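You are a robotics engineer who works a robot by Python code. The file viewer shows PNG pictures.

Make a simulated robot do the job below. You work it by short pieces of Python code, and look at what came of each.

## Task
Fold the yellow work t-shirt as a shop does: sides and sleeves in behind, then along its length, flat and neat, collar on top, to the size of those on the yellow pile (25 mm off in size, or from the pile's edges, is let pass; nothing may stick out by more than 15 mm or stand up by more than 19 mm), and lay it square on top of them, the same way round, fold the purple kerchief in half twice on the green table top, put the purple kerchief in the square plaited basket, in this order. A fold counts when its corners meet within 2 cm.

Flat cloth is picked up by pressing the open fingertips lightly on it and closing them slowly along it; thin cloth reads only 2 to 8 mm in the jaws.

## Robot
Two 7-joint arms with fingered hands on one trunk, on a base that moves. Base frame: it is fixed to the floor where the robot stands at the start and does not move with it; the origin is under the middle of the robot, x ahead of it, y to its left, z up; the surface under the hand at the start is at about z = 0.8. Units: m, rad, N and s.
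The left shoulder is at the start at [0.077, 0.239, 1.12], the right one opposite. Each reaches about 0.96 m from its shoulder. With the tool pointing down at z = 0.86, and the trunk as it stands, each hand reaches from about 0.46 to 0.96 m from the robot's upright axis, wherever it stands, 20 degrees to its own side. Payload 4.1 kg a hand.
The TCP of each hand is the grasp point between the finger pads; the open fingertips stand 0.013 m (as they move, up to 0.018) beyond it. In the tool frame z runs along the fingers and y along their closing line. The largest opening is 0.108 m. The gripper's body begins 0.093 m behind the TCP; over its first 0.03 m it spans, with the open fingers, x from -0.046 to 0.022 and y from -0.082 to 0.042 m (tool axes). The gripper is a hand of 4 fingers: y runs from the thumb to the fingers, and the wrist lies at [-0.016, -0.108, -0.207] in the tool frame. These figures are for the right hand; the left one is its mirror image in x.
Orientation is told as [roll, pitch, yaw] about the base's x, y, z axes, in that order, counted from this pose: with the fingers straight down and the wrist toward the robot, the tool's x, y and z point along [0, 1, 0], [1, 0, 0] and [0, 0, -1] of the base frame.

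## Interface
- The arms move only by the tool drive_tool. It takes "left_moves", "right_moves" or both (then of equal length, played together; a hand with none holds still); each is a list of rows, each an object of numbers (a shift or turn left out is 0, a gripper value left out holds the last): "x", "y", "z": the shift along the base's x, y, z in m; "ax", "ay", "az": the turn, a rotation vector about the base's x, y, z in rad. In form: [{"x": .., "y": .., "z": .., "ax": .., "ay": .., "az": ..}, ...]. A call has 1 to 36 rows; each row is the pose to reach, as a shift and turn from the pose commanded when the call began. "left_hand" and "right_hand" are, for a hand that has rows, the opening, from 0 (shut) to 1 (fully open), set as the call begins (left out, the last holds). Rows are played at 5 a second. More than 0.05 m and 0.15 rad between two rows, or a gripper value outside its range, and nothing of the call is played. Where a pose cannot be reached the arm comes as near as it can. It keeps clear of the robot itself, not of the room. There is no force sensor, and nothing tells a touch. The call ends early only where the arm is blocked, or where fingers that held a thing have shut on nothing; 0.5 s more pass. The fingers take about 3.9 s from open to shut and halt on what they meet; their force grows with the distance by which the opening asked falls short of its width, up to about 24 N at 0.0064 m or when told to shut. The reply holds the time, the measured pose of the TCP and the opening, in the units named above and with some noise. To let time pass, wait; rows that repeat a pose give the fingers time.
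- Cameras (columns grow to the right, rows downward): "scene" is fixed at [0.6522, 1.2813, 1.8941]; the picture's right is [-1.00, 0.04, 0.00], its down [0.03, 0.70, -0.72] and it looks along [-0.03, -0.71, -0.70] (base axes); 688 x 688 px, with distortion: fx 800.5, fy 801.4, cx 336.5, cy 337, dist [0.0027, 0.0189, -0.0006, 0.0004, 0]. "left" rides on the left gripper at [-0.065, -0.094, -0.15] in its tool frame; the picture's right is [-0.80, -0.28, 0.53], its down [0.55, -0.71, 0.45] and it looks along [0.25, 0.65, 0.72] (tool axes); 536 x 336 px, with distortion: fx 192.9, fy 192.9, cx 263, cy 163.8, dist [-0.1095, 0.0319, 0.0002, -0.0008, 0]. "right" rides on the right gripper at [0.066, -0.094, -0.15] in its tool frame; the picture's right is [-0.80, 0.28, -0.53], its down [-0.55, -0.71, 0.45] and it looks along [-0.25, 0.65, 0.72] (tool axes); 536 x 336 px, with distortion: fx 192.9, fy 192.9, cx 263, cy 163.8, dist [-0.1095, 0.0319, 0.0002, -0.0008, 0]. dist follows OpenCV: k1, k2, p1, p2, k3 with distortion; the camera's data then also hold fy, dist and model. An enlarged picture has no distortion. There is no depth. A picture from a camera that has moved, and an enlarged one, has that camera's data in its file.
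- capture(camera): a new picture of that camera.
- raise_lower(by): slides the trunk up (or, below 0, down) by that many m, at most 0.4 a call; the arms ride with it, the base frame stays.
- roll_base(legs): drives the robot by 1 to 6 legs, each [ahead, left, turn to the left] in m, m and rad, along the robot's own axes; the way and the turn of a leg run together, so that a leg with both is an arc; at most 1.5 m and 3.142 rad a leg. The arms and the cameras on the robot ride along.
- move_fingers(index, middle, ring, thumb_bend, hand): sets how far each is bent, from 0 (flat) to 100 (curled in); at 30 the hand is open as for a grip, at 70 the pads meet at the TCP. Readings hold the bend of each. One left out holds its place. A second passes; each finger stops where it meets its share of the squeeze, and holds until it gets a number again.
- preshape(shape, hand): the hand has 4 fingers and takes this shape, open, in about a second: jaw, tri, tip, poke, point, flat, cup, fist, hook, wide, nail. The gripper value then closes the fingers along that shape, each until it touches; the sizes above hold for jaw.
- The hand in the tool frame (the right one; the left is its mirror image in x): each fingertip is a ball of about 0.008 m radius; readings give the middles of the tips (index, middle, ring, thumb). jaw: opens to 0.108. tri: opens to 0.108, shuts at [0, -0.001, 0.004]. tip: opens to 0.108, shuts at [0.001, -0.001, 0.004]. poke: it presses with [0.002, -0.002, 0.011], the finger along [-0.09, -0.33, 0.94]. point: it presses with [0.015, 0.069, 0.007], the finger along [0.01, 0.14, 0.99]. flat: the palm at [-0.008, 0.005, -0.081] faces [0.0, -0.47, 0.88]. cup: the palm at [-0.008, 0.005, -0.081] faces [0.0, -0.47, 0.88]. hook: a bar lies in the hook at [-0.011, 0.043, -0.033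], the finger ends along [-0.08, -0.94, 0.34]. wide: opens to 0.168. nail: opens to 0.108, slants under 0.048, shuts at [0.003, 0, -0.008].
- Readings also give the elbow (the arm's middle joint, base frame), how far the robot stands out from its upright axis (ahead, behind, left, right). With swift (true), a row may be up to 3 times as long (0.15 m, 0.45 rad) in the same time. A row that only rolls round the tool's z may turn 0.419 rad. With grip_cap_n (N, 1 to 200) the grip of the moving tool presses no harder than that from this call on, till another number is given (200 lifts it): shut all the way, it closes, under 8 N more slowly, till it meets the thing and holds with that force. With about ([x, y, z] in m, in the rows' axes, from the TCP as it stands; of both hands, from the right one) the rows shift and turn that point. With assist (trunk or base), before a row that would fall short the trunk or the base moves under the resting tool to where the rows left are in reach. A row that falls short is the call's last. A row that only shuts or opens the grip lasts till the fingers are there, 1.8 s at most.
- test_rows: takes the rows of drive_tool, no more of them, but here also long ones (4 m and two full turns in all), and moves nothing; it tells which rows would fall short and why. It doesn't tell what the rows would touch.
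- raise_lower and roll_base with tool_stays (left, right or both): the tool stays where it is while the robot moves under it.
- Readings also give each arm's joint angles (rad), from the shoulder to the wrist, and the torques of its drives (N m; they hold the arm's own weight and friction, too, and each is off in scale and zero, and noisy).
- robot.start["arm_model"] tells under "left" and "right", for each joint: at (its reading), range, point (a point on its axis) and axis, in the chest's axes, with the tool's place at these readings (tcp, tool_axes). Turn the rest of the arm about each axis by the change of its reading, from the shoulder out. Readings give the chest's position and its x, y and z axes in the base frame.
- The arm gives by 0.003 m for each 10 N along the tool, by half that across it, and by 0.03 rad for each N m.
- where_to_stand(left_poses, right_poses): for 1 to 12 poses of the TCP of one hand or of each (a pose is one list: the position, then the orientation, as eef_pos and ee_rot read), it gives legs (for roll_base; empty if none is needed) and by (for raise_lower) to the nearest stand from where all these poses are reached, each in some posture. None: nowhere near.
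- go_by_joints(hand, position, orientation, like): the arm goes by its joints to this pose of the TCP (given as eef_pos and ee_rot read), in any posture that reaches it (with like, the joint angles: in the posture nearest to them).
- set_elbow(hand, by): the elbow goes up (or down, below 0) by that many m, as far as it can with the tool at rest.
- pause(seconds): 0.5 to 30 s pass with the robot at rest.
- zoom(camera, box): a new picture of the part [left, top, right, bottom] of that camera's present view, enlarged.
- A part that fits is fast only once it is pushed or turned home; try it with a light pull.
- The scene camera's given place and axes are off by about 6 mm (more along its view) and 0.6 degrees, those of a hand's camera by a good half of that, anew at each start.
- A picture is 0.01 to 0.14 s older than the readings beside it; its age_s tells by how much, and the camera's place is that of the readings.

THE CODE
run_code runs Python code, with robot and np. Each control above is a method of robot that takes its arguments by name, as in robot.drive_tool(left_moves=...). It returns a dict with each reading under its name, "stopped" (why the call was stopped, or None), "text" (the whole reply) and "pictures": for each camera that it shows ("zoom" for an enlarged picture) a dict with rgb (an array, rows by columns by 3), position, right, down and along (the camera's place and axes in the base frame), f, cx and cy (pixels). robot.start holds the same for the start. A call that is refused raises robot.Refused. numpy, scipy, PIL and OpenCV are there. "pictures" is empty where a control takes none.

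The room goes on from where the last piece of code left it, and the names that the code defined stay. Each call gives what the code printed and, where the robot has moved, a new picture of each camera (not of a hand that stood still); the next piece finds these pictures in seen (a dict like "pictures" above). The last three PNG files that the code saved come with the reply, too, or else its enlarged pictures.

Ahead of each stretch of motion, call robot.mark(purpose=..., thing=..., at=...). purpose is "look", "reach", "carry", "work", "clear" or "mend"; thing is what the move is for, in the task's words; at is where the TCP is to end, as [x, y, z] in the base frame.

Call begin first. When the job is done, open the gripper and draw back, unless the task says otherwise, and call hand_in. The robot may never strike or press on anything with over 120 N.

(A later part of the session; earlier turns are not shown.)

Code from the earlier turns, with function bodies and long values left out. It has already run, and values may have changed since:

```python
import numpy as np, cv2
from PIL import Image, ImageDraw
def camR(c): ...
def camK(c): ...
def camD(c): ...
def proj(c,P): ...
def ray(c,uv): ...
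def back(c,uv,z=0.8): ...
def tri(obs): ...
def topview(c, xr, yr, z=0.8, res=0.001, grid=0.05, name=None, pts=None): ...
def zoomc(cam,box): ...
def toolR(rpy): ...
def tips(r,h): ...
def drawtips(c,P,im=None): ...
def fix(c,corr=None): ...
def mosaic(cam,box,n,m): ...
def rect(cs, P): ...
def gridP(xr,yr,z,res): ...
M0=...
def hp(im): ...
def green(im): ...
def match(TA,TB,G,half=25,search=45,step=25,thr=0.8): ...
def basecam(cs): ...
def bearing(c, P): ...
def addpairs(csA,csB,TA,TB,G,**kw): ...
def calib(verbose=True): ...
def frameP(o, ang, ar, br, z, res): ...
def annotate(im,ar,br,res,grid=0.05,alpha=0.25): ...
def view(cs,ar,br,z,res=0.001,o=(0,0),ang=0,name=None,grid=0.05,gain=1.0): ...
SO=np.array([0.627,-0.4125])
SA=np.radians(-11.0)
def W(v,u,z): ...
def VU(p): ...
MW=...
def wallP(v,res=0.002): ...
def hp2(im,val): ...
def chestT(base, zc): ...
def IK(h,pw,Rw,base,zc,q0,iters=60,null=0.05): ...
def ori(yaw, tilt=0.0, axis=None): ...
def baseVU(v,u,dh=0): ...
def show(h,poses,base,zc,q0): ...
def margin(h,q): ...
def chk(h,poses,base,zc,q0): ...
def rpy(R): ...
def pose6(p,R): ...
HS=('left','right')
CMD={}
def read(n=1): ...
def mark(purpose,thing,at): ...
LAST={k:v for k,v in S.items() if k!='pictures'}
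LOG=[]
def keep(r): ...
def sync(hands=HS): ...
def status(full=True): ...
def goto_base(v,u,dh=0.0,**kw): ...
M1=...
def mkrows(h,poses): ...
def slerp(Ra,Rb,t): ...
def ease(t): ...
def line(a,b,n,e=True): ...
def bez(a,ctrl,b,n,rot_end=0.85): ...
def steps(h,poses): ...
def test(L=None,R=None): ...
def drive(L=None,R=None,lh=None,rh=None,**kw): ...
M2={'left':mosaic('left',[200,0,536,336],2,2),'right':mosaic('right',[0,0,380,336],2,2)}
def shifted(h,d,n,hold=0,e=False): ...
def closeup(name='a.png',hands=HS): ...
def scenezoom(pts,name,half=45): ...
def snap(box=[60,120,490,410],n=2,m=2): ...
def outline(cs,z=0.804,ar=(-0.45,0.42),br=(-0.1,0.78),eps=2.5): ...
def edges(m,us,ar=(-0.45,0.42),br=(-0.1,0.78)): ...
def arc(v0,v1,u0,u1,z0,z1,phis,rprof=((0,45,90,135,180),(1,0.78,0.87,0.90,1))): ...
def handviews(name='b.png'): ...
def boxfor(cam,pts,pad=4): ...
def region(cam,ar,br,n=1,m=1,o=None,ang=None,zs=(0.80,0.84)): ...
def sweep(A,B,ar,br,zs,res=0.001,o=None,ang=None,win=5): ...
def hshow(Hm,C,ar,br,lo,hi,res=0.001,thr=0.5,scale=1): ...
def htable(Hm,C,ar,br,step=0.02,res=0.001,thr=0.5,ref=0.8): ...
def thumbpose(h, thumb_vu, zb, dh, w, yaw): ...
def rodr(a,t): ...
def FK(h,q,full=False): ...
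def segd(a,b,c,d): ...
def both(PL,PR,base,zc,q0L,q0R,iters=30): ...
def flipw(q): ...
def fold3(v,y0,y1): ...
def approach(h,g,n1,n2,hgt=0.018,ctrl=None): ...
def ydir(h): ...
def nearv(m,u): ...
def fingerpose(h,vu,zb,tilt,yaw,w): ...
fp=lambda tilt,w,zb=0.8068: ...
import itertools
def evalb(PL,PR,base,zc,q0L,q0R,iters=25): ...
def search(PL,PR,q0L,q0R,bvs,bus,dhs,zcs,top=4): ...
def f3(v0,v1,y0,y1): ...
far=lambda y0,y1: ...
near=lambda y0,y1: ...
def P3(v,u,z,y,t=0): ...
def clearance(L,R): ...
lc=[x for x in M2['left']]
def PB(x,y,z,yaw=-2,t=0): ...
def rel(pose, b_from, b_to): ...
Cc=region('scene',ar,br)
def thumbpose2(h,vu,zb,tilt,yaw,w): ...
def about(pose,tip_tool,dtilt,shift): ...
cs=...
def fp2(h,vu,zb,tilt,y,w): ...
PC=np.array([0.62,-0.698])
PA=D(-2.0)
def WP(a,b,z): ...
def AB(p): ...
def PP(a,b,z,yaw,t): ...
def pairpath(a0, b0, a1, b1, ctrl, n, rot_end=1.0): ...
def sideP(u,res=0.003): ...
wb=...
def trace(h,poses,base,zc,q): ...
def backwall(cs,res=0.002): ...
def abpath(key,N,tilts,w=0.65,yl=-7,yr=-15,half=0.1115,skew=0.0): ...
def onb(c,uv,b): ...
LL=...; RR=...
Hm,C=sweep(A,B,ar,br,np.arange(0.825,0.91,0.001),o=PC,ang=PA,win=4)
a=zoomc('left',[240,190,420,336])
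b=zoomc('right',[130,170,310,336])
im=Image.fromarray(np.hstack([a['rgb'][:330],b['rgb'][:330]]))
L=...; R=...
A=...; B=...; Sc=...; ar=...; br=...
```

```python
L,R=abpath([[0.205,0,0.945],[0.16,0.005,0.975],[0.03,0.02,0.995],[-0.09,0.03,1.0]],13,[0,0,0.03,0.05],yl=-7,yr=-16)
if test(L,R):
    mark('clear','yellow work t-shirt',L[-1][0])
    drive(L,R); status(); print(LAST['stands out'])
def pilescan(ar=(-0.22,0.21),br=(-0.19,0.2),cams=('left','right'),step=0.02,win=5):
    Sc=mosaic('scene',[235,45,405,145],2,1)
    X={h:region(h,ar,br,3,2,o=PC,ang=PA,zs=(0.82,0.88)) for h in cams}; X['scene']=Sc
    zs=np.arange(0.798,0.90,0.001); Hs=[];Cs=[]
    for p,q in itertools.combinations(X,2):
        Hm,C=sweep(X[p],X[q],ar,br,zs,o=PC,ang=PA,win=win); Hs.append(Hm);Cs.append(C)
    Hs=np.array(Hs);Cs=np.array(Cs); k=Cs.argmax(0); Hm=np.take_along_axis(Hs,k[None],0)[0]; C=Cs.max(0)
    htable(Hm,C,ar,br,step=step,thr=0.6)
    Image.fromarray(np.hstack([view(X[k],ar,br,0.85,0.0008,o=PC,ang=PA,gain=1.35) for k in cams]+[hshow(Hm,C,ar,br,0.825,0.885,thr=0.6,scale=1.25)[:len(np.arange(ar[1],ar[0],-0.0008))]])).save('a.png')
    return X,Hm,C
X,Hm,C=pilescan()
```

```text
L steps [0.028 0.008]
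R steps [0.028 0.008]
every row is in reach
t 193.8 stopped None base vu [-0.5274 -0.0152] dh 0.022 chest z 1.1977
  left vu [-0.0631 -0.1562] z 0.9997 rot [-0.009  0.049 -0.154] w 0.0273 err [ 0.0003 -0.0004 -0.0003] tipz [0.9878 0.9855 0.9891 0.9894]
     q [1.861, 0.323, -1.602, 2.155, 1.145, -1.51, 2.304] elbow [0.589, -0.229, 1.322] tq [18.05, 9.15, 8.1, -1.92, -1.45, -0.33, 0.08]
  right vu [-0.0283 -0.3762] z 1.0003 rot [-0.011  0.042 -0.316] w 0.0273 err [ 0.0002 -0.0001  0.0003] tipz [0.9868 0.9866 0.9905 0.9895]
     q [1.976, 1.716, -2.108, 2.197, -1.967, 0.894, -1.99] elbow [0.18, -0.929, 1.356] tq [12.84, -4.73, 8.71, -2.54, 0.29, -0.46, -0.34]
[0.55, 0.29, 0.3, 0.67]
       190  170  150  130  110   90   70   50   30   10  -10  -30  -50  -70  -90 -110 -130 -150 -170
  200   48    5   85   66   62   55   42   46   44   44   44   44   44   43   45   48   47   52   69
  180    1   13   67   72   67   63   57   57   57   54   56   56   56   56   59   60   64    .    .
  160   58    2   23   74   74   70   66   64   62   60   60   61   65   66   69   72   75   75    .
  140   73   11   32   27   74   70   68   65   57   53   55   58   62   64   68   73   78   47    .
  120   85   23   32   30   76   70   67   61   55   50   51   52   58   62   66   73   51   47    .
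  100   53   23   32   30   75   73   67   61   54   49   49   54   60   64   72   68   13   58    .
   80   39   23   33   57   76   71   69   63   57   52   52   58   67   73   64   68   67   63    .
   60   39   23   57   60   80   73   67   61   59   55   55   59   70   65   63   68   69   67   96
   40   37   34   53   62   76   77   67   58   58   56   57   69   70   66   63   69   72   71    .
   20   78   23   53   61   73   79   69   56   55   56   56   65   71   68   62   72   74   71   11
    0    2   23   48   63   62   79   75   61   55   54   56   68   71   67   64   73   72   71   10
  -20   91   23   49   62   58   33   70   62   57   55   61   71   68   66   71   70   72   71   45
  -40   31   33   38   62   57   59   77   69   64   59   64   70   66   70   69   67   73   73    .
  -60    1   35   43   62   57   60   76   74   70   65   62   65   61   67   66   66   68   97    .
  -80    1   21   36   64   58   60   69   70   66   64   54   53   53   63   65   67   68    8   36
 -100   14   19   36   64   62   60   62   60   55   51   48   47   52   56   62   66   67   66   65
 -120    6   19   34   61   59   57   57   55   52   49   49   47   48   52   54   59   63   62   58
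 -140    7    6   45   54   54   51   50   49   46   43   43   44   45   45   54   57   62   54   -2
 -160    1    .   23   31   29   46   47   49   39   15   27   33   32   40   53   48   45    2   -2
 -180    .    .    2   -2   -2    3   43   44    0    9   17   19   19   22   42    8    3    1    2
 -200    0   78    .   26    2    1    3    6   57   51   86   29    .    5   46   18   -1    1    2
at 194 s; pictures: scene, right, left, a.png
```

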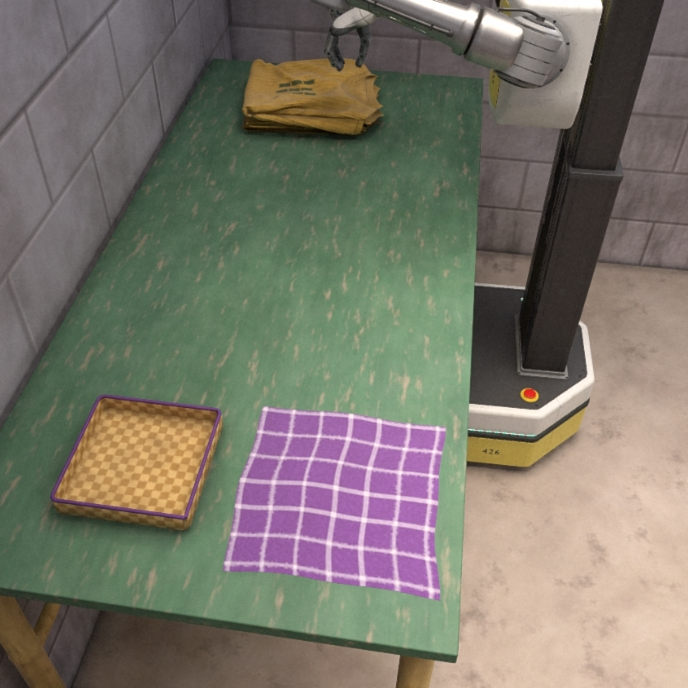

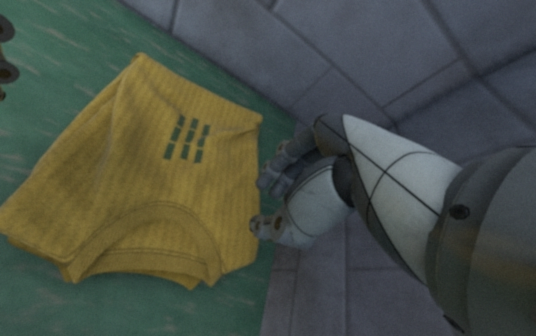

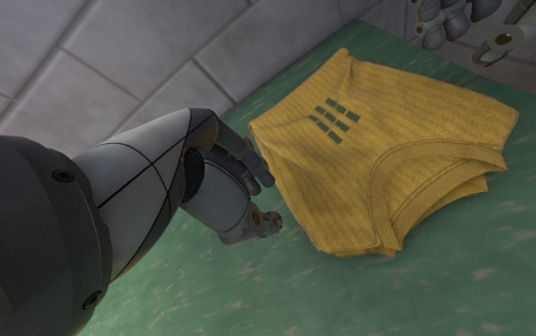

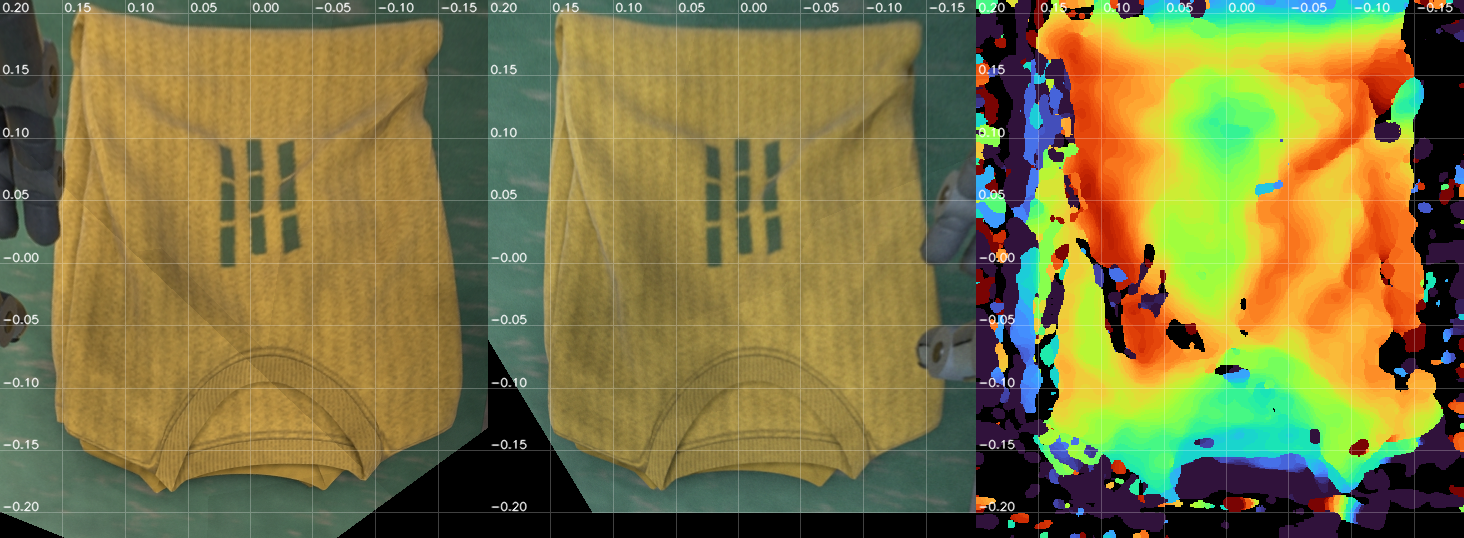

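```python
import inspect
status()
out=pilescan()
```

```text
t 193.8 stopped None base vu [-0.5274 -0.0152] dh 0.022 chest z 1.1977
  left vu [-0.0631 -0.1562] z 0.9997 rot [-0.009  0.049 -0.154] w 0.0273 err [ 0.0003 -0.0004 -0.0003] tipz [0.9878 0.9855 0.9891 0.9894]
     q [1.861, 0.323, -1.602, 2.155, 1.145, -1.51, 2.304] elbow [0.589, -0.229, 1.322] tq [18.05, 9.15, 8.1, -1.92, -1.45, -0.33, 0.08]
  right vu [-0.0283 -0.3762] z 1.0003 rot [-0.011  0.042 -0.316] w 0.0273 err [ 0.0002 -0.0001  0.0003] tipz [0.9868 0.9866 0.9905 0.9895]
     q [1.976, 1.716, -2.108, 2.197, -1.967, 0.894, -1.99] elbow [0.18, -0.929, 1.356] tq [12.84, -4.73, 8.71, -2.54, 0.29, -0.46, -0.34]
       190  170  150  130  110   90   70   50   30   10  -10  -30  -50  -70  -90 -110 -130 -150 -170
  200    5    9   64   66   62   53   40   47   46   45   44   45   43   42   44   47   46   79   69
  180    2   13   67   72   67   62   57   57   57   54   56   55   55   56   59   60   63    .    .
  160   42    2   19   74   74   69   66   63   61   59   61   61   65   66   69   71   75   75   82
  140   73   11   30   27   75   70   68   64   57   53   54   57   59   64   68   75   77   48    .
  120   86   23   32   30   75   70   67   61   55   50   52   52   57   61   66   73   56   48    .
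  100   53   23   31   53   75   72   67   61   54   49   49   53   59   64   72   67   12   59    .
   80   39   23   33   57   76   72   68   63   57   52   52   58   67   72   65   68   67   63    .
   60   39   23   57   60   80   73   67   61   59   55   55   57   70   65   63   68   69   67   77
   40   44   23   53   63   78   77   67   58   58   56   57   69   70   66   63   70   72   71    .
   20   78   23   53   60   73   79   69   56   55   56   56   65   71   67   63   72   74   71    6
    0    2   23   48   63   61   79   76   60   55   54   56   68   68   66   65   72   72   71    8
  -20   91   23   51   62   58   19   21   24   56   56   60   70   68   66   71   70   71   71   38
  -40   31   22   53   62   58   60   76   25   67   59   64   69   66   70   69   67   72   73   10
  -60    1   35   43   62   58   59   76   75   68   65   62   65   61   66   66   67   70   97   35
  -80    1   21   37   64   58   60   68   70   66   60   54   52   53   63   65   68   38   67   67
 -100   14   19   36   64   62   60   62   60   55   52   47   47   51   56   63   66   66   66   66
 -120    6   19   34   61   58   57   57   55   51   49   49   47   49   51   54   58   63   63   58
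 -140    7   17   46   55   54   51   49   49   46   43   43   45   44   44   54   58   61   54   -1
 -160    1    .   23   31   28   46   47   49   39   15   27   33   32   40   53   48   37    1   -2
 -180    .    .    2   -2   -1    4   23   44   -1   13   21   19   19   22   42    8    2    1    1
 -200    0    .   78   23   21    2    0    4   51    .   80   17    .    4   46   11   -1    2    2
at 194 s; pictures: a.png
```

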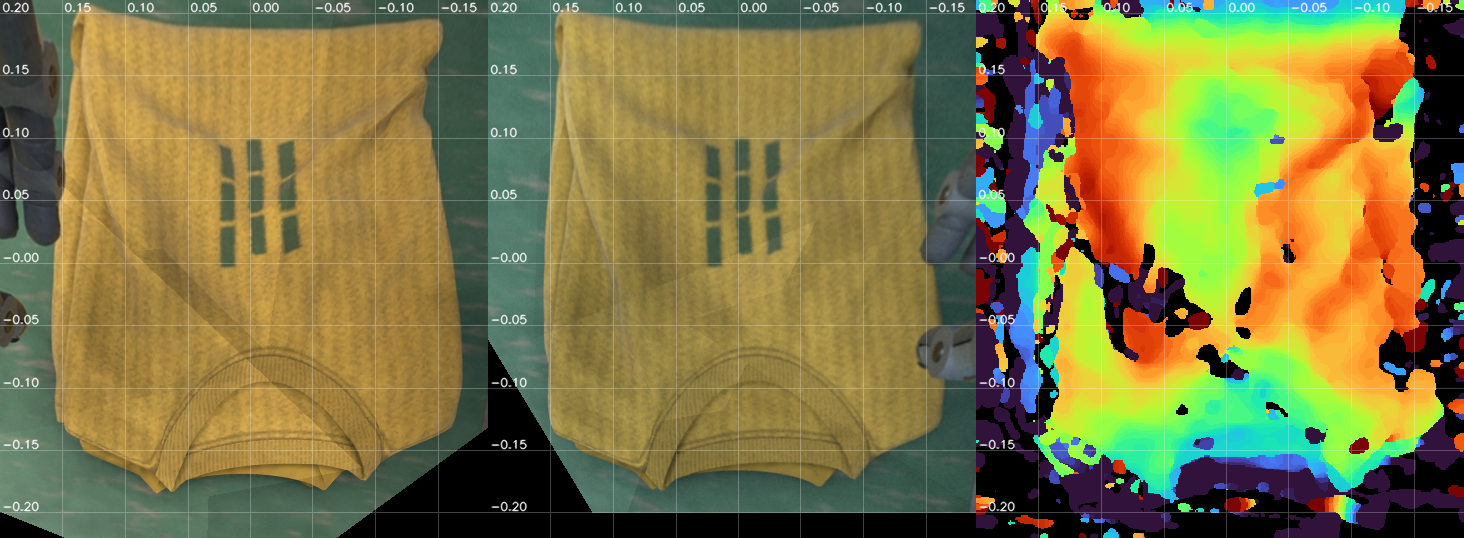

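```python
c=zoomc('scene',[235,35,405,155]); Image.fromarray(c['rgb']).resize((1376,int(1376*c['rgb'].shape[0]/c['rgb'].shape[1])),Image.LANCZOS).save('a.png')
a=robot.capture(camera='left')['pictures']['left']['rgb']; b=robot.capture(camera='right')['pictures']['right']['rgb']
Image.fromarray(np.hstack([a,b])).resize((1608,504),Image.LANCZOS).save('b.png')
Image.fromarray(robot.capture(camera='scene')['pictures']['scene']['rgb']).save('c.png')
```

```text
at 194 s; pictures: a.png, b.png, c.png
```

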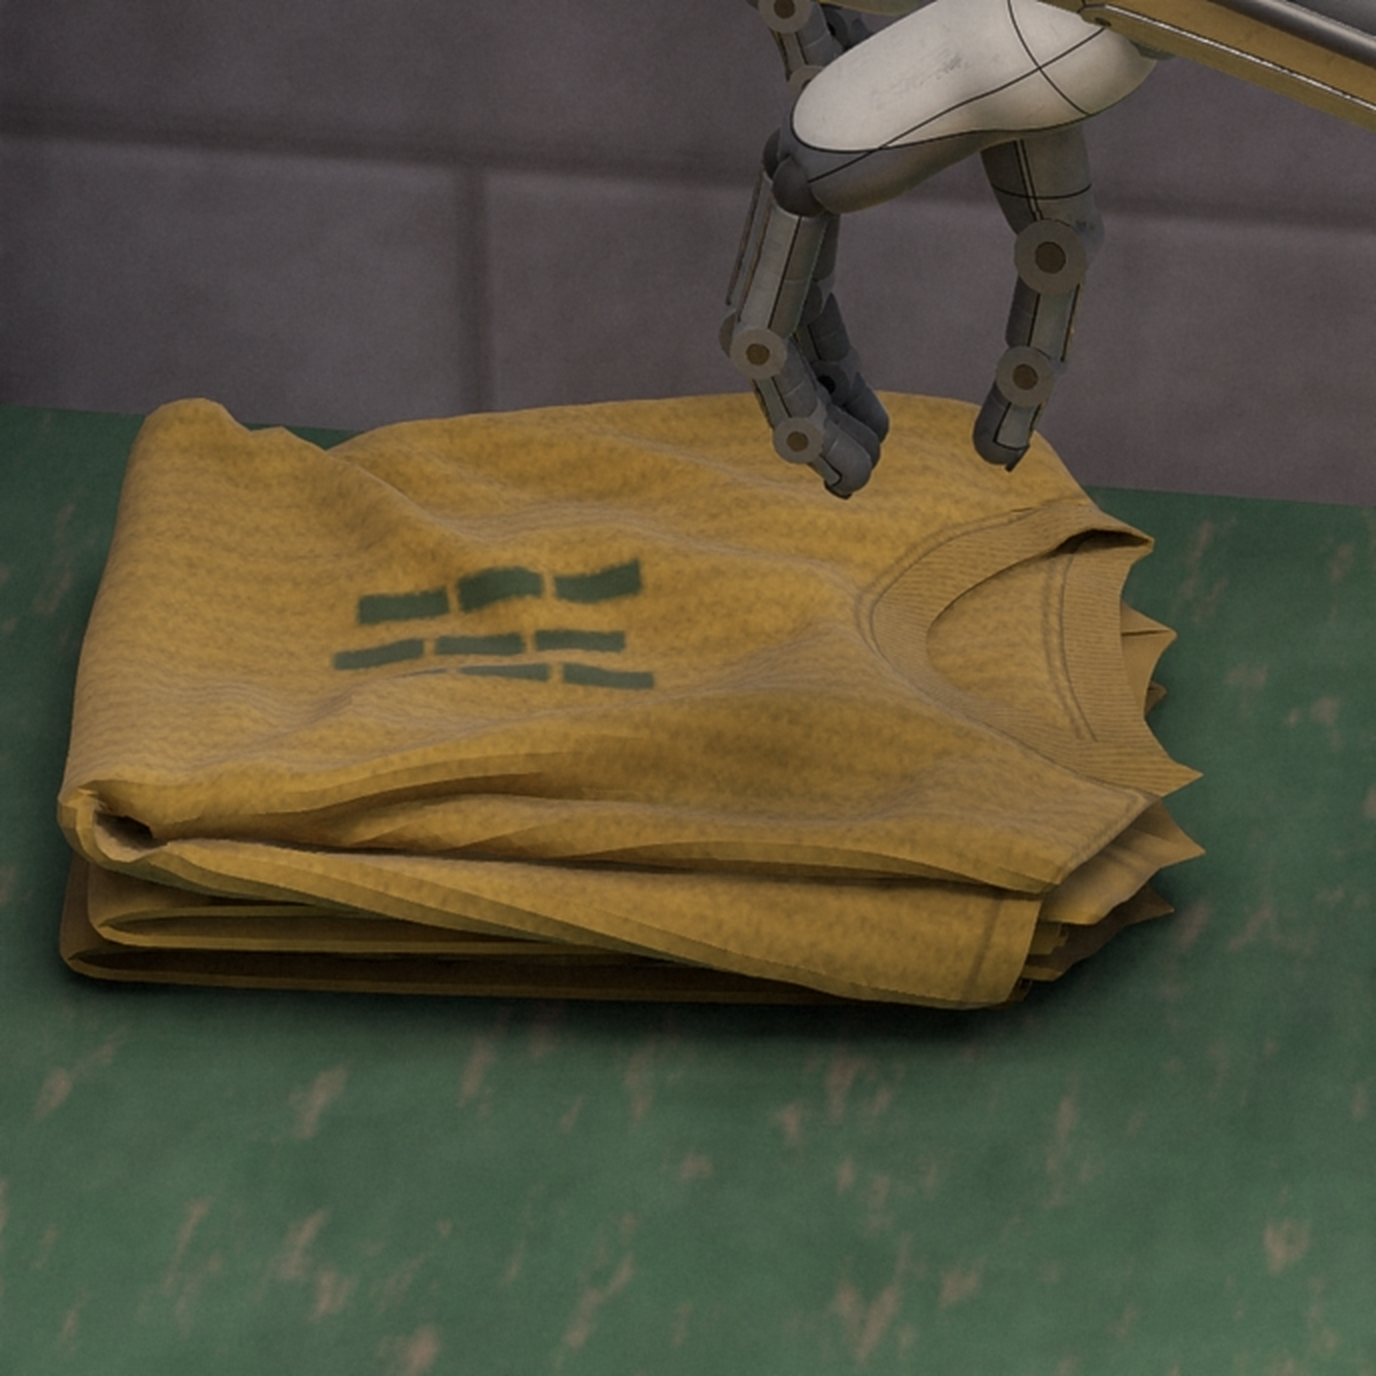

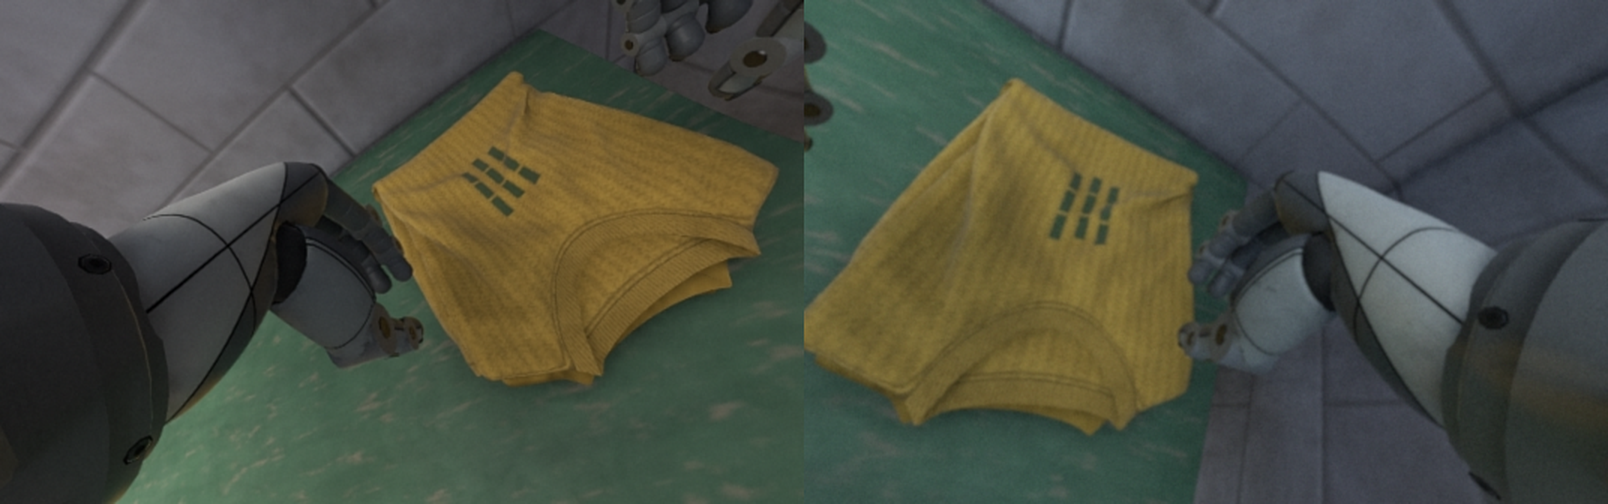

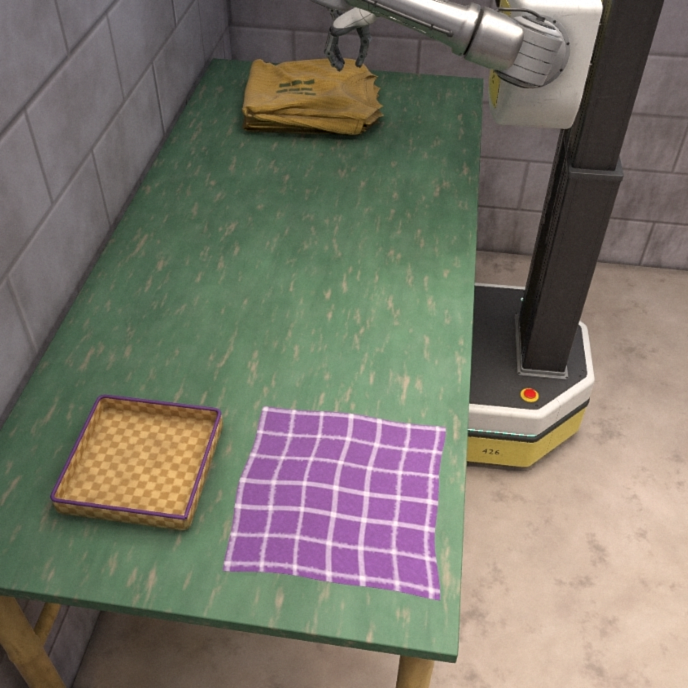

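```python
X,Hm,C=out
for h in HS:
    c=fix(X[h][0]); print(h,AB(c['position']),c['position'][2])
def cornerviews(name='a.png',z=0.85):
    ims=[]
    for br in ((0.03,0.19),(-0.19,-0.03)):
        row=[]
        for h in HS:
            cs=region(h,(-0.2,-0.04),br,1,1,o=PC,ang=PA,zs=(0.82,0.87))
            row.append(view(cs,(-0.2,-0.04),br,z,0.00035,o=PC,ang=PA,gain=1.5,grid=0.02))
        ims.append(np.hstack(row))
    Image.fromarray(np.vstack(ims)).save(name)
cornerviews()
Sc=mosaic('scene',[300,85,400,145],1,1)
view(Sc,(-0.2,0.0),(0.03,0.24),0.85,0.0003,o=PC,ang=PA,gain=1.6,grid=0.02,name='b.png');
```

```text
left [-0.1833  0.0896] 1.1555148344457282
right [-0.1552  0.0109] 1.1534780464590417
at 194 s; pictures: a.png, b.png
```

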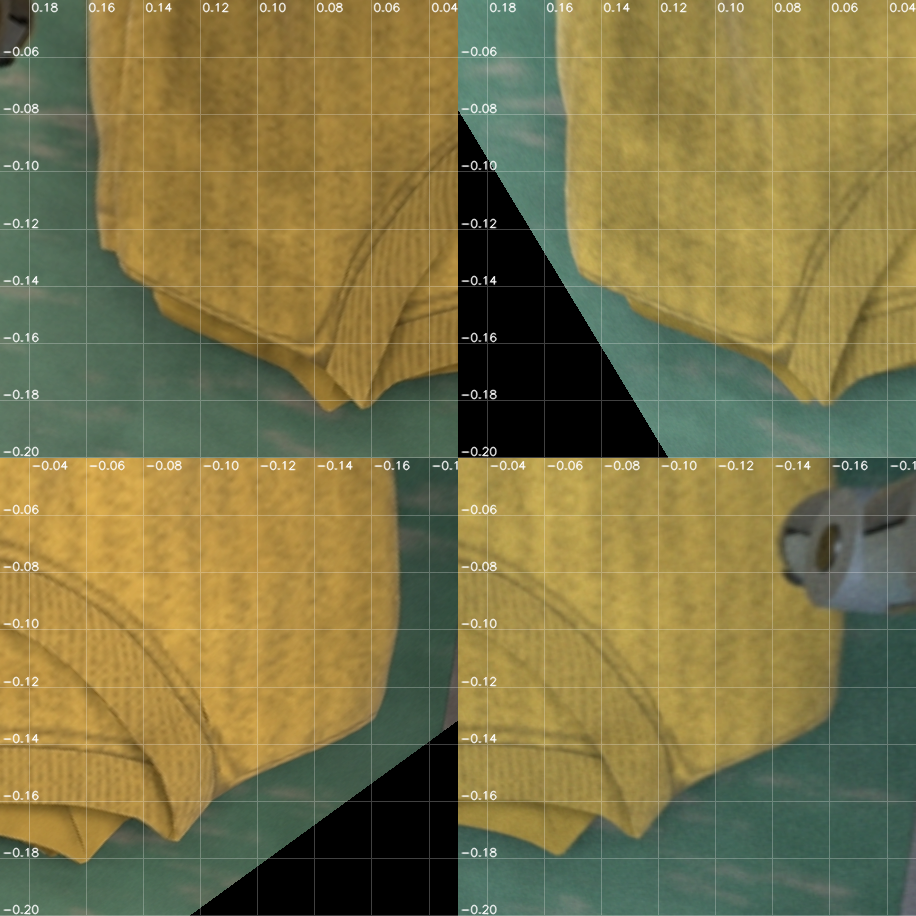

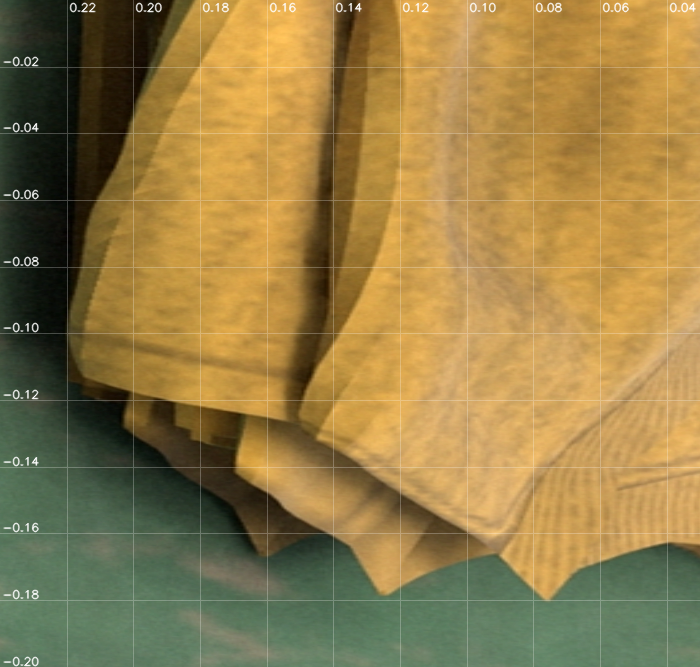

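```python
CP={'left':fix(X['left'][0])['position'],'right':fix(X['right'][0])['position'],'scene':fix(X['scene'][0])['position']}
def tri_ab(obs,z=0.85):
    A=np.zeros((3,3));b=np.zeros(3); rays=[]
    for k,(a_,b_) in obs.items():
        d=WP(a_,b_,z)-CP[k]; d/=np.linalg.norm(d); M=np.eye(3)-np.outer(d,d); A+=M; b+=M@CP[k]; rays.append((CP[k],M))
    p=np.linalg.solve(A,b); return np.round(np.r_[AB(p),p[2]],4),np.round([np.linalg.norm(M@(p-c)) for c,M in rays],4)
print('scene cam',AB(CP['scene']),CP['scene'][2])
print('hem corner',tri_ab({'left':(-0.127,0.154),'scene':(-0.112,0.215)}))
print('L shoulder',tri_ab({'left':(-0.135,0.147),'right':(-0.136,0.147),'scene':(-0.129,0.148)}))
print('pile L corner',tri_ab({'left':(-0.148,0.134),'right':(-0.147,0.128),'scene':(-0.141,0.169)}))
print('our L tip',tri_ab({'left':(-0.183,0.063),'right':(-0.182,0.061),'scene':(-0.180,0.076)}))
print('pile L tip',tri_ab({'left':(-0.184,0.075),'right':(-0.182,0.068),'scene':(-0.179,0.125)}))
print('pile R tip',tri_ab({'left':(-0.182,-0.059),'right':(-0.179,-0.065)}))
print('our R tip',tri_ab({'left':(-0.174,-0.092),'right':(-0.173,-0.093)}))
print('R shoulder',tri_ab({'left':(-0.131,-0.161),'right':(-0.131,-0.160)}))
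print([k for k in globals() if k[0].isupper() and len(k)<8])
```

```text
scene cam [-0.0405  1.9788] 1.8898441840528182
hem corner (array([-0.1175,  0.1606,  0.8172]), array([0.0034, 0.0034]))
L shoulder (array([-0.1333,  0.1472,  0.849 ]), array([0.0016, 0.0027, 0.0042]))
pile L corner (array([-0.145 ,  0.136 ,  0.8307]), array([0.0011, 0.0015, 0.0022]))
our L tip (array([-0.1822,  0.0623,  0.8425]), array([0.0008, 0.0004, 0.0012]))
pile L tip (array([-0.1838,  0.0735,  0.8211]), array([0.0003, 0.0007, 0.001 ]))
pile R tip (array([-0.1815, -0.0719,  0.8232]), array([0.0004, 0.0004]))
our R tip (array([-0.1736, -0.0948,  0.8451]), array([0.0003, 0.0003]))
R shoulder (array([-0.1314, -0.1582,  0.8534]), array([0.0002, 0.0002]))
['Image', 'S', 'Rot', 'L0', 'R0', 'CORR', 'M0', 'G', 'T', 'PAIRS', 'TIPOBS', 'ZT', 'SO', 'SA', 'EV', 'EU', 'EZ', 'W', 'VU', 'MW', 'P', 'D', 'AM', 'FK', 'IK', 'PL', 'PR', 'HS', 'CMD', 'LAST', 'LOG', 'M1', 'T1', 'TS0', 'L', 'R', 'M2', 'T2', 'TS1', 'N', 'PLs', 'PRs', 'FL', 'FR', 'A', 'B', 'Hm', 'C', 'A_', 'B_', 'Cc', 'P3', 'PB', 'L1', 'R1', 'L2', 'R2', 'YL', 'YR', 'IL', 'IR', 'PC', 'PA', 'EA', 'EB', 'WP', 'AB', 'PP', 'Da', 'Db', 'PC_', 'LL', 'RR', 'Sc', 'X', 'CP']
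at 194 s; pictures: none, as the robot has not moved
```

```python
import os,glob
print(os.getcwd(), sorted(glob.glob('*.png')), sorted(glob.glob('*.pkl')))
def desc(x,d=0):
    if isinstance(x,dict):
        if 'rgb' in x: return 'pic(%s)'%x.get('cam')
        return '{'+', '.join('%s:%s'%(k,desc(v,d+1)) for k,v in list(x.items())[:4])+'}' if d<2 else 'dict'
    if isinstance(x,(list,tuple)): return '[%d x %s]'%(len(x),desc(x[0],d+1)) if len(x) else '[]'
    if isinstance(x,np.ndarray): return 'arr%s'%(x.shape,)
    return type(x).__name__
for k,v in list(globals().items()):
    s=desc(v)
    if 'pic' in s or (isinstance(v,np.ndarray) and v.ndim==3): print(k,s)
print(len(LOG),desc(LOG[-1]))
```

```text
/workdir/runs/start0 ['a.png', 'b.png', 'c.png', 'm_left.png', 'm_right.png', 'm_scene.png', 'pile.png', 'pile_r.png', 'pile_t.png', 't0.png', 't1.png', 't2.png', 'z1.png', 'z2.png', 'z3.png'] []
seen {scene:pic(None), right:pic(None), left:pic(None)}
z1 {stopped:NoneType, text:str, 3.82 times; it has an f, cx and cy of its own:str, pictures:{zoom:pic(None)}}
z2 {stopped:NoneType, text:str, 1.64 times; it has an f, cx and cy of its own:str, pictures:{zoom:pic(None)}}
z3 {stopped:NoneType, text:str, 1.56 times; it has an f, cx and cy of its own:str, pictures:{zoom:pic(None)}}
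sc0 pic(None)
L0 pic(None)
R0 pic(None)
zl pic(left)
zr pic(right)
a arr(336, 536, 3)
b arr(336, 536, 3)
zs1 pic(scene)
zs2 pic(scene)
M0 {scene:[12 x pic(scene)], left:[12 x pic(left)], right:[12 x pic(right)]}
G arr(1100, 1850, 3)
TIPOBS [4 x [3 x pic(scene)]]
cn arr(2703, 1, 2)
pz [2 x pic(scene)]
pr [1 x pic(right)]
c2 pic(scene)
c3 pic(scene)
MW {left:[3 x pic(left)], right:[3 x pic(right)], scene:[2 x pic(scene)]}
P arr(367, 434, 3)
c pic(right)
M1 {scene:[9 x pic(scene)], left:[9 x pic(left)], right:[9 x pic(right)]}
M2 {left:[4 x pic(left)], right:[4 x pic(right)]}
cs [2 x pic(scene)]
A [4 x pic(left)]
B [4 x pic(right)]
Cc [1 x pic(scene)]
lc [4 x pic(left)]
cc pic(left)
cz pic(left)
c_ arr(489, 445, 3)
zw pic(scene)
wa [1 x pic(scene)]
wb [12 x pic(right)]
zc_ pic(scene)
Sc [1 x pic(scene)]
zh pic(scene)
zh2 pic(scene)
X {left:[6 x pic(left)], right:[6 x pic(right)], scene:[2 x pic(scene)]}
out [3 x {left:[6 x pic(left)], right:[6 x pic(right)], scene:[2 x pic(scene)]}]
54 {stopped:NoneType, text:str, time:float, left_eef_pos:[3 x float]}
at 194 s; pictures: none, as the robot has not moved
```

```python
print([(i,r['time'],list(r.get('pictures',{}).keys())) for i,r in enumerate(LOG)])
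ims=[]
idx=[i for i,r in enumerate(LOG) if 'scene' in r.get('pictures',{})]
from PIL import ImageDraw
for i in idx[-30:]:
    im=Image.fromarray(LOG[i]['pictures']['scene']['rgb'][20:400,130:500]).resize((296,304)); ImageDraw.Draw(im).text((4,4),'%d t=%.0f'%(i,LOG[i]['time']),fill=(255,255,255)); ims.append(np.array(im))
while len(ims)%6: ims.append(np.zeros_like(ims[0]))
Image.fromarray(np.vstack([np.hstack(ims[k:k+6]) for k in range(0,len(ims),6)])).save('a.png')
```

```text
[(0, 2.2, []), (1, 4.0, []), (2, 7.5, []), (3, 9.0, []), (4, 11.3, []), (5, 23.6, []), (6, 35.2, []), (7, 46.5, []), (8, 48.7, []), (9, 52.9, []), (10, 54.3, []), (11, 56.6, []), (12, 60.5, []), (13, 62.2, []), (14, 66.6, []), (15, 69.7, []), (16, 72.3, []), (17, 75.3, []), (18, 80.8, []), (19, 82.1, []), (20, 84.0, []), (21, 88.7, []), (22, 91.5, []), (23, 92.3, []), (24, 93.2, []), (25, 94.4, []), (26, 95.5, []), (27, 96.7, []), (28, 101.3, []), (29, 102.7, []), (30, 105.4, []), (31, 109.8, []), (32, 113.1, []), (33, 116.3, []), (34, 118.6, []), (35, 121.1, []), (36, 122.0, []), (37, 123.3, []), (38, 124.6, []), (39, 128.6, []), (40, 135.2, []), (41, 138.4, []), (42, 140.8, []), (43, 143.6, []), (44, 147.4, []), (45, 153.8, []), (46, 159.3, []), (47, 165.9, []), (48, 169.4, []), (49, 176.4, []), (50, 183.3, []), (51, 187.3, []), (52, 190.8, []), (53, 193.8, [])]
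Traceback (most recent call last):
  File "code95", line 8, in <module>
    Image.fromarray(np.vstack([np.hstack(ims[k:k+6]) for k in range(0,len(ims),6)])).save('a.png')
                    ~~~~~~~~~^^^^^^^^^^^^^^^^^^^^^^^^^^^^^^^^^^^^^^^^^^^^^^^^^^^^^^
ValueError: need at least one array to concatenate
at 194 s; pictures: none, as the robot has not moved
```

```python
ims=[]
for k,cs_ in (('M0s',M0['scene']),('M1l',M1['left']),('M2l',M2['left']),('A',A),('B',B),('lc',lc),('cs',cs),('Cc',Cc)):
    im=Image.fromarray(view(cs_,(-0.42,0.42),(-0.5,0.75),0.805,0.002,gain=1.3,grid=0.1)); ImageDraw.Draw(im).text((40,20),k,fill=(255,255,0)); ims.append(np.array(im))
ims.append(np.zeros_like(ims[0]))
Image.fromarray(np.vstack([np.hstack(ims[k:k+3]) for k in range(0,9,3)])).save('a.png')
```

```text
at 194 s; pictures: a.png
```

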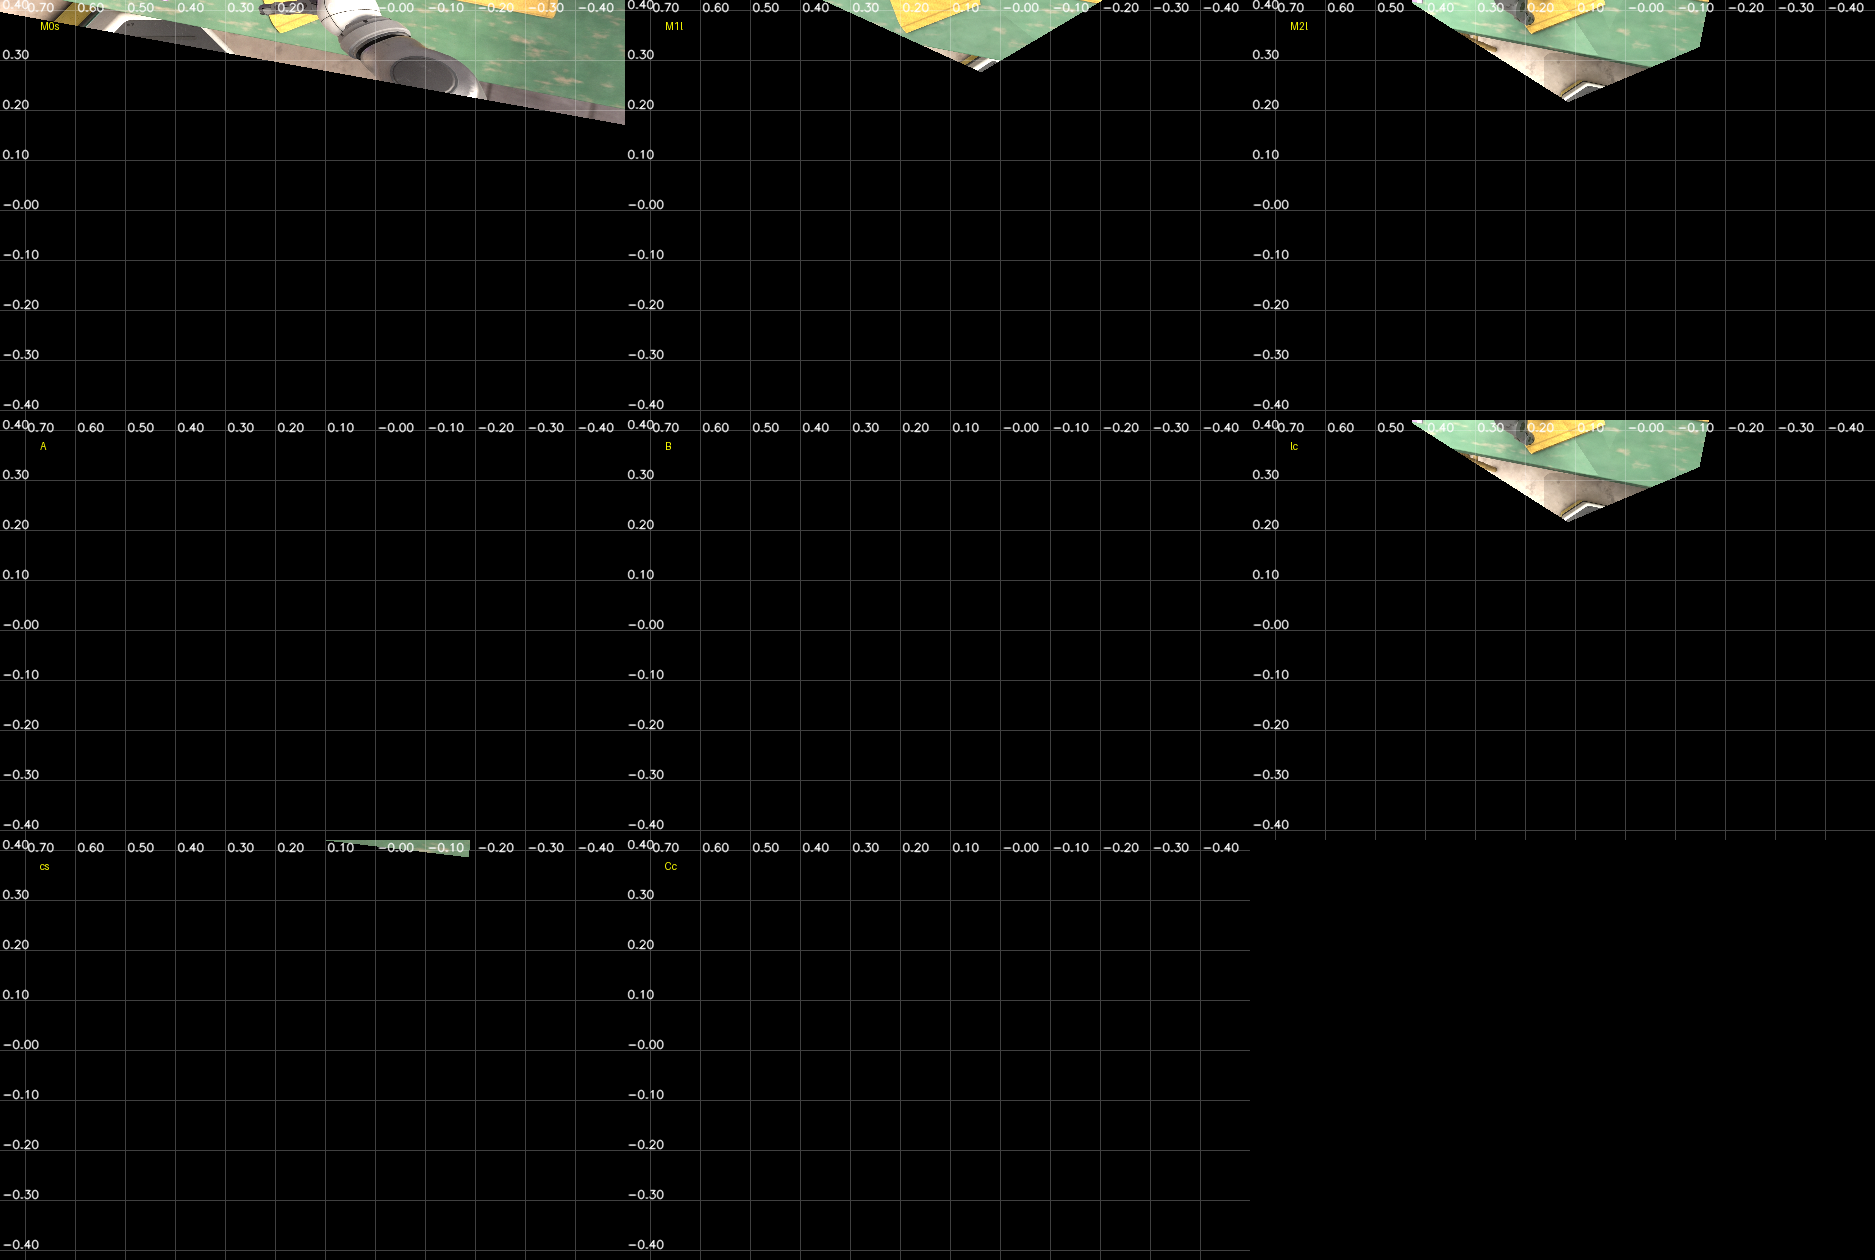

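```python
ims=[]
for k,cs_ in (('M0s',M0['scene']),('M1l',M1['left']),('M2l',M2['left']),('A',A),('B',B),('wb',wb),('cs',cs),('Cc',Cc),('MWr',MW['right'])):
    im=Image.fromarray(view(cs_,(-0.42,0.42),(-0.5,0.75),0.805,0.002,o=SO,ang=SA,gain=1.3,grid=0.1)); ImageDraw.Draw(im).text((40,20),k,fill=(255,255,0)); ims.append(np.array(im))
Image.fromarray(np.vstack([np.hstack(ims[k:k+3]) for k in range(0,9,3)])).save('a.png')
```

```text
at 194 s; pictures: a.png
```

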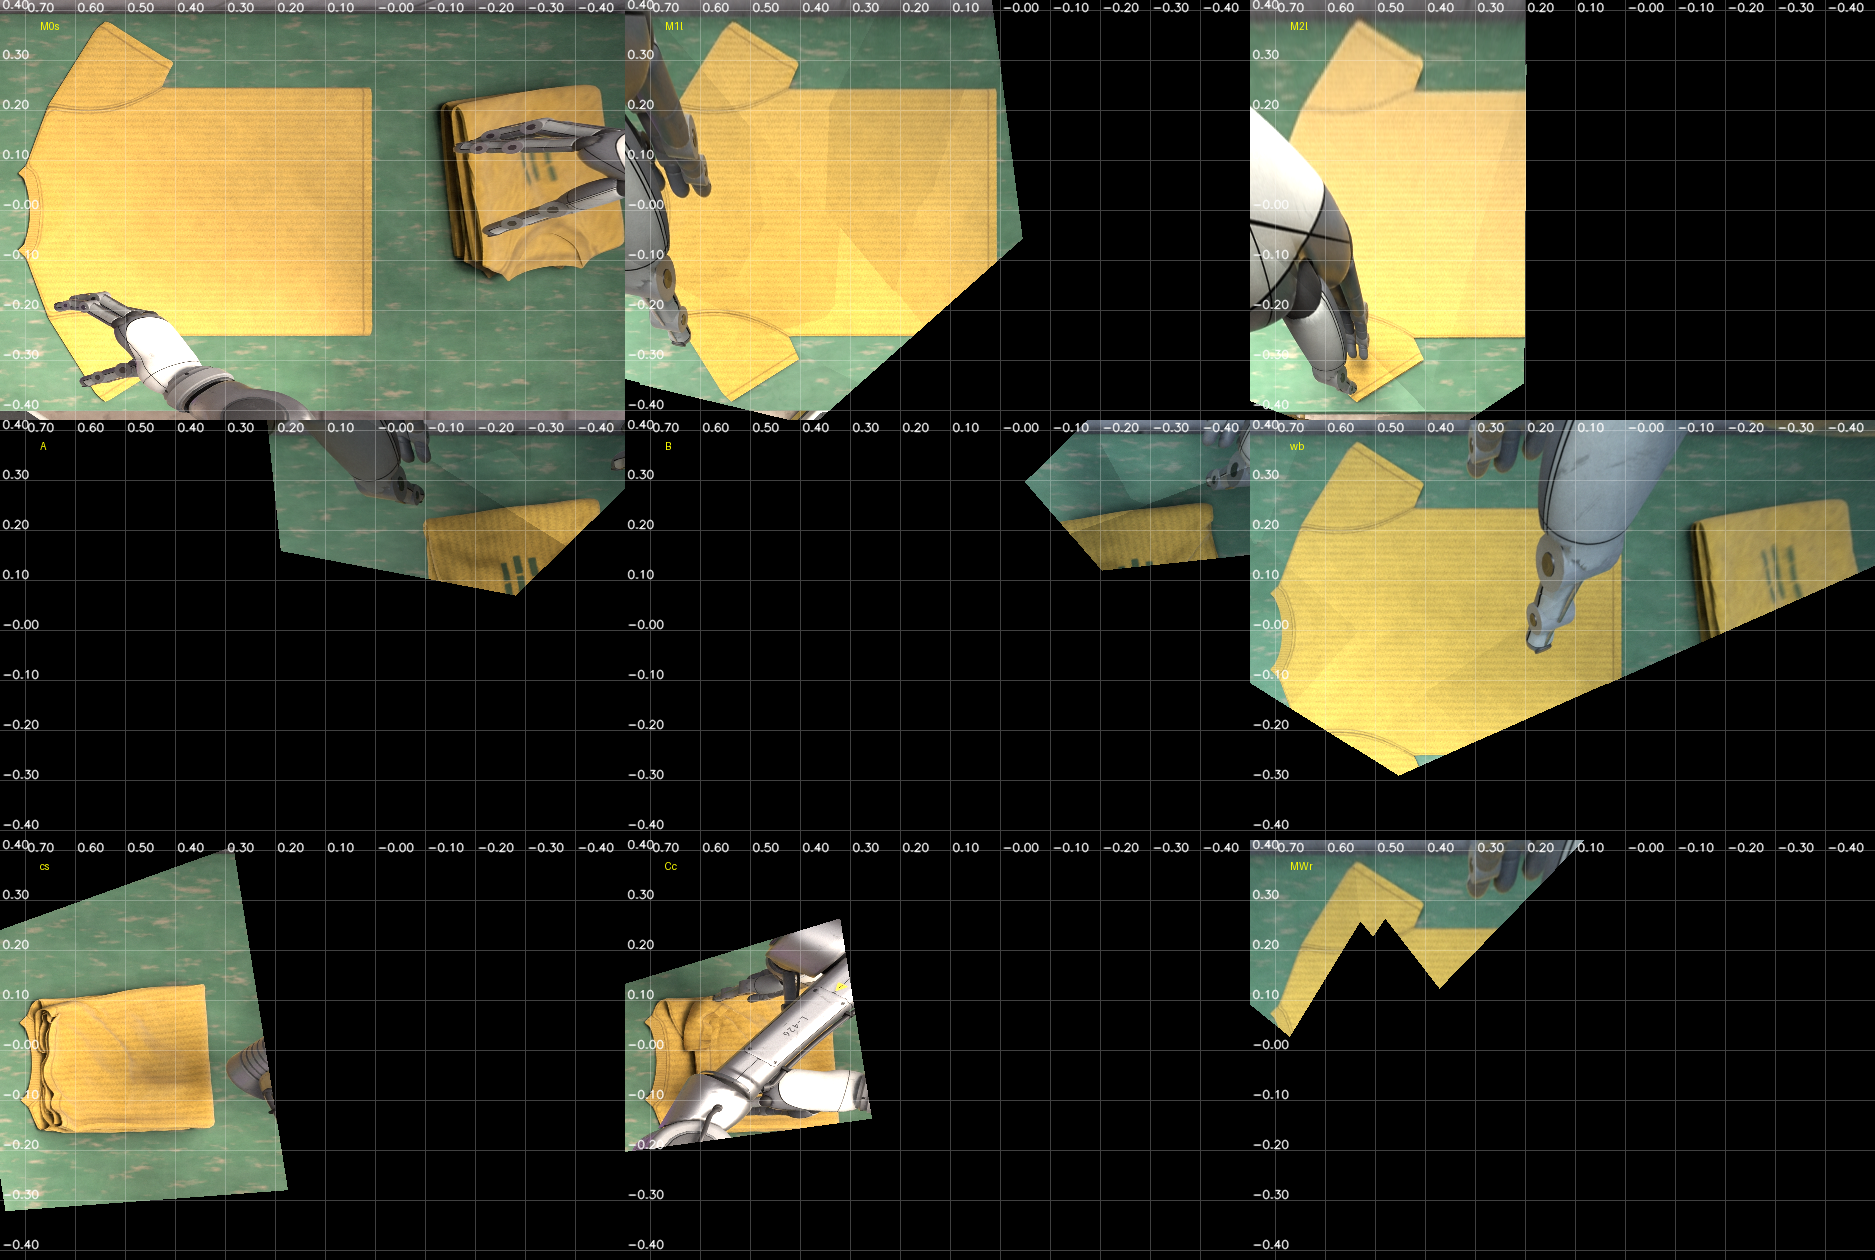

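```python
i1=view(cs,(-0.2,0.16),(0.3,0.74),0.815,0.0006,o=SO,ang=SA,gain=1.15)
i2=view(Cc,(-0.2,0.16),(0.3,0.74),0.815,0.0006,o=SO,ang=SA,gain=1.15)
Image.fromarray(np.hstack([i1,i2])).save('a.png')
```

```text
at 194 s; pictures: a.png
```

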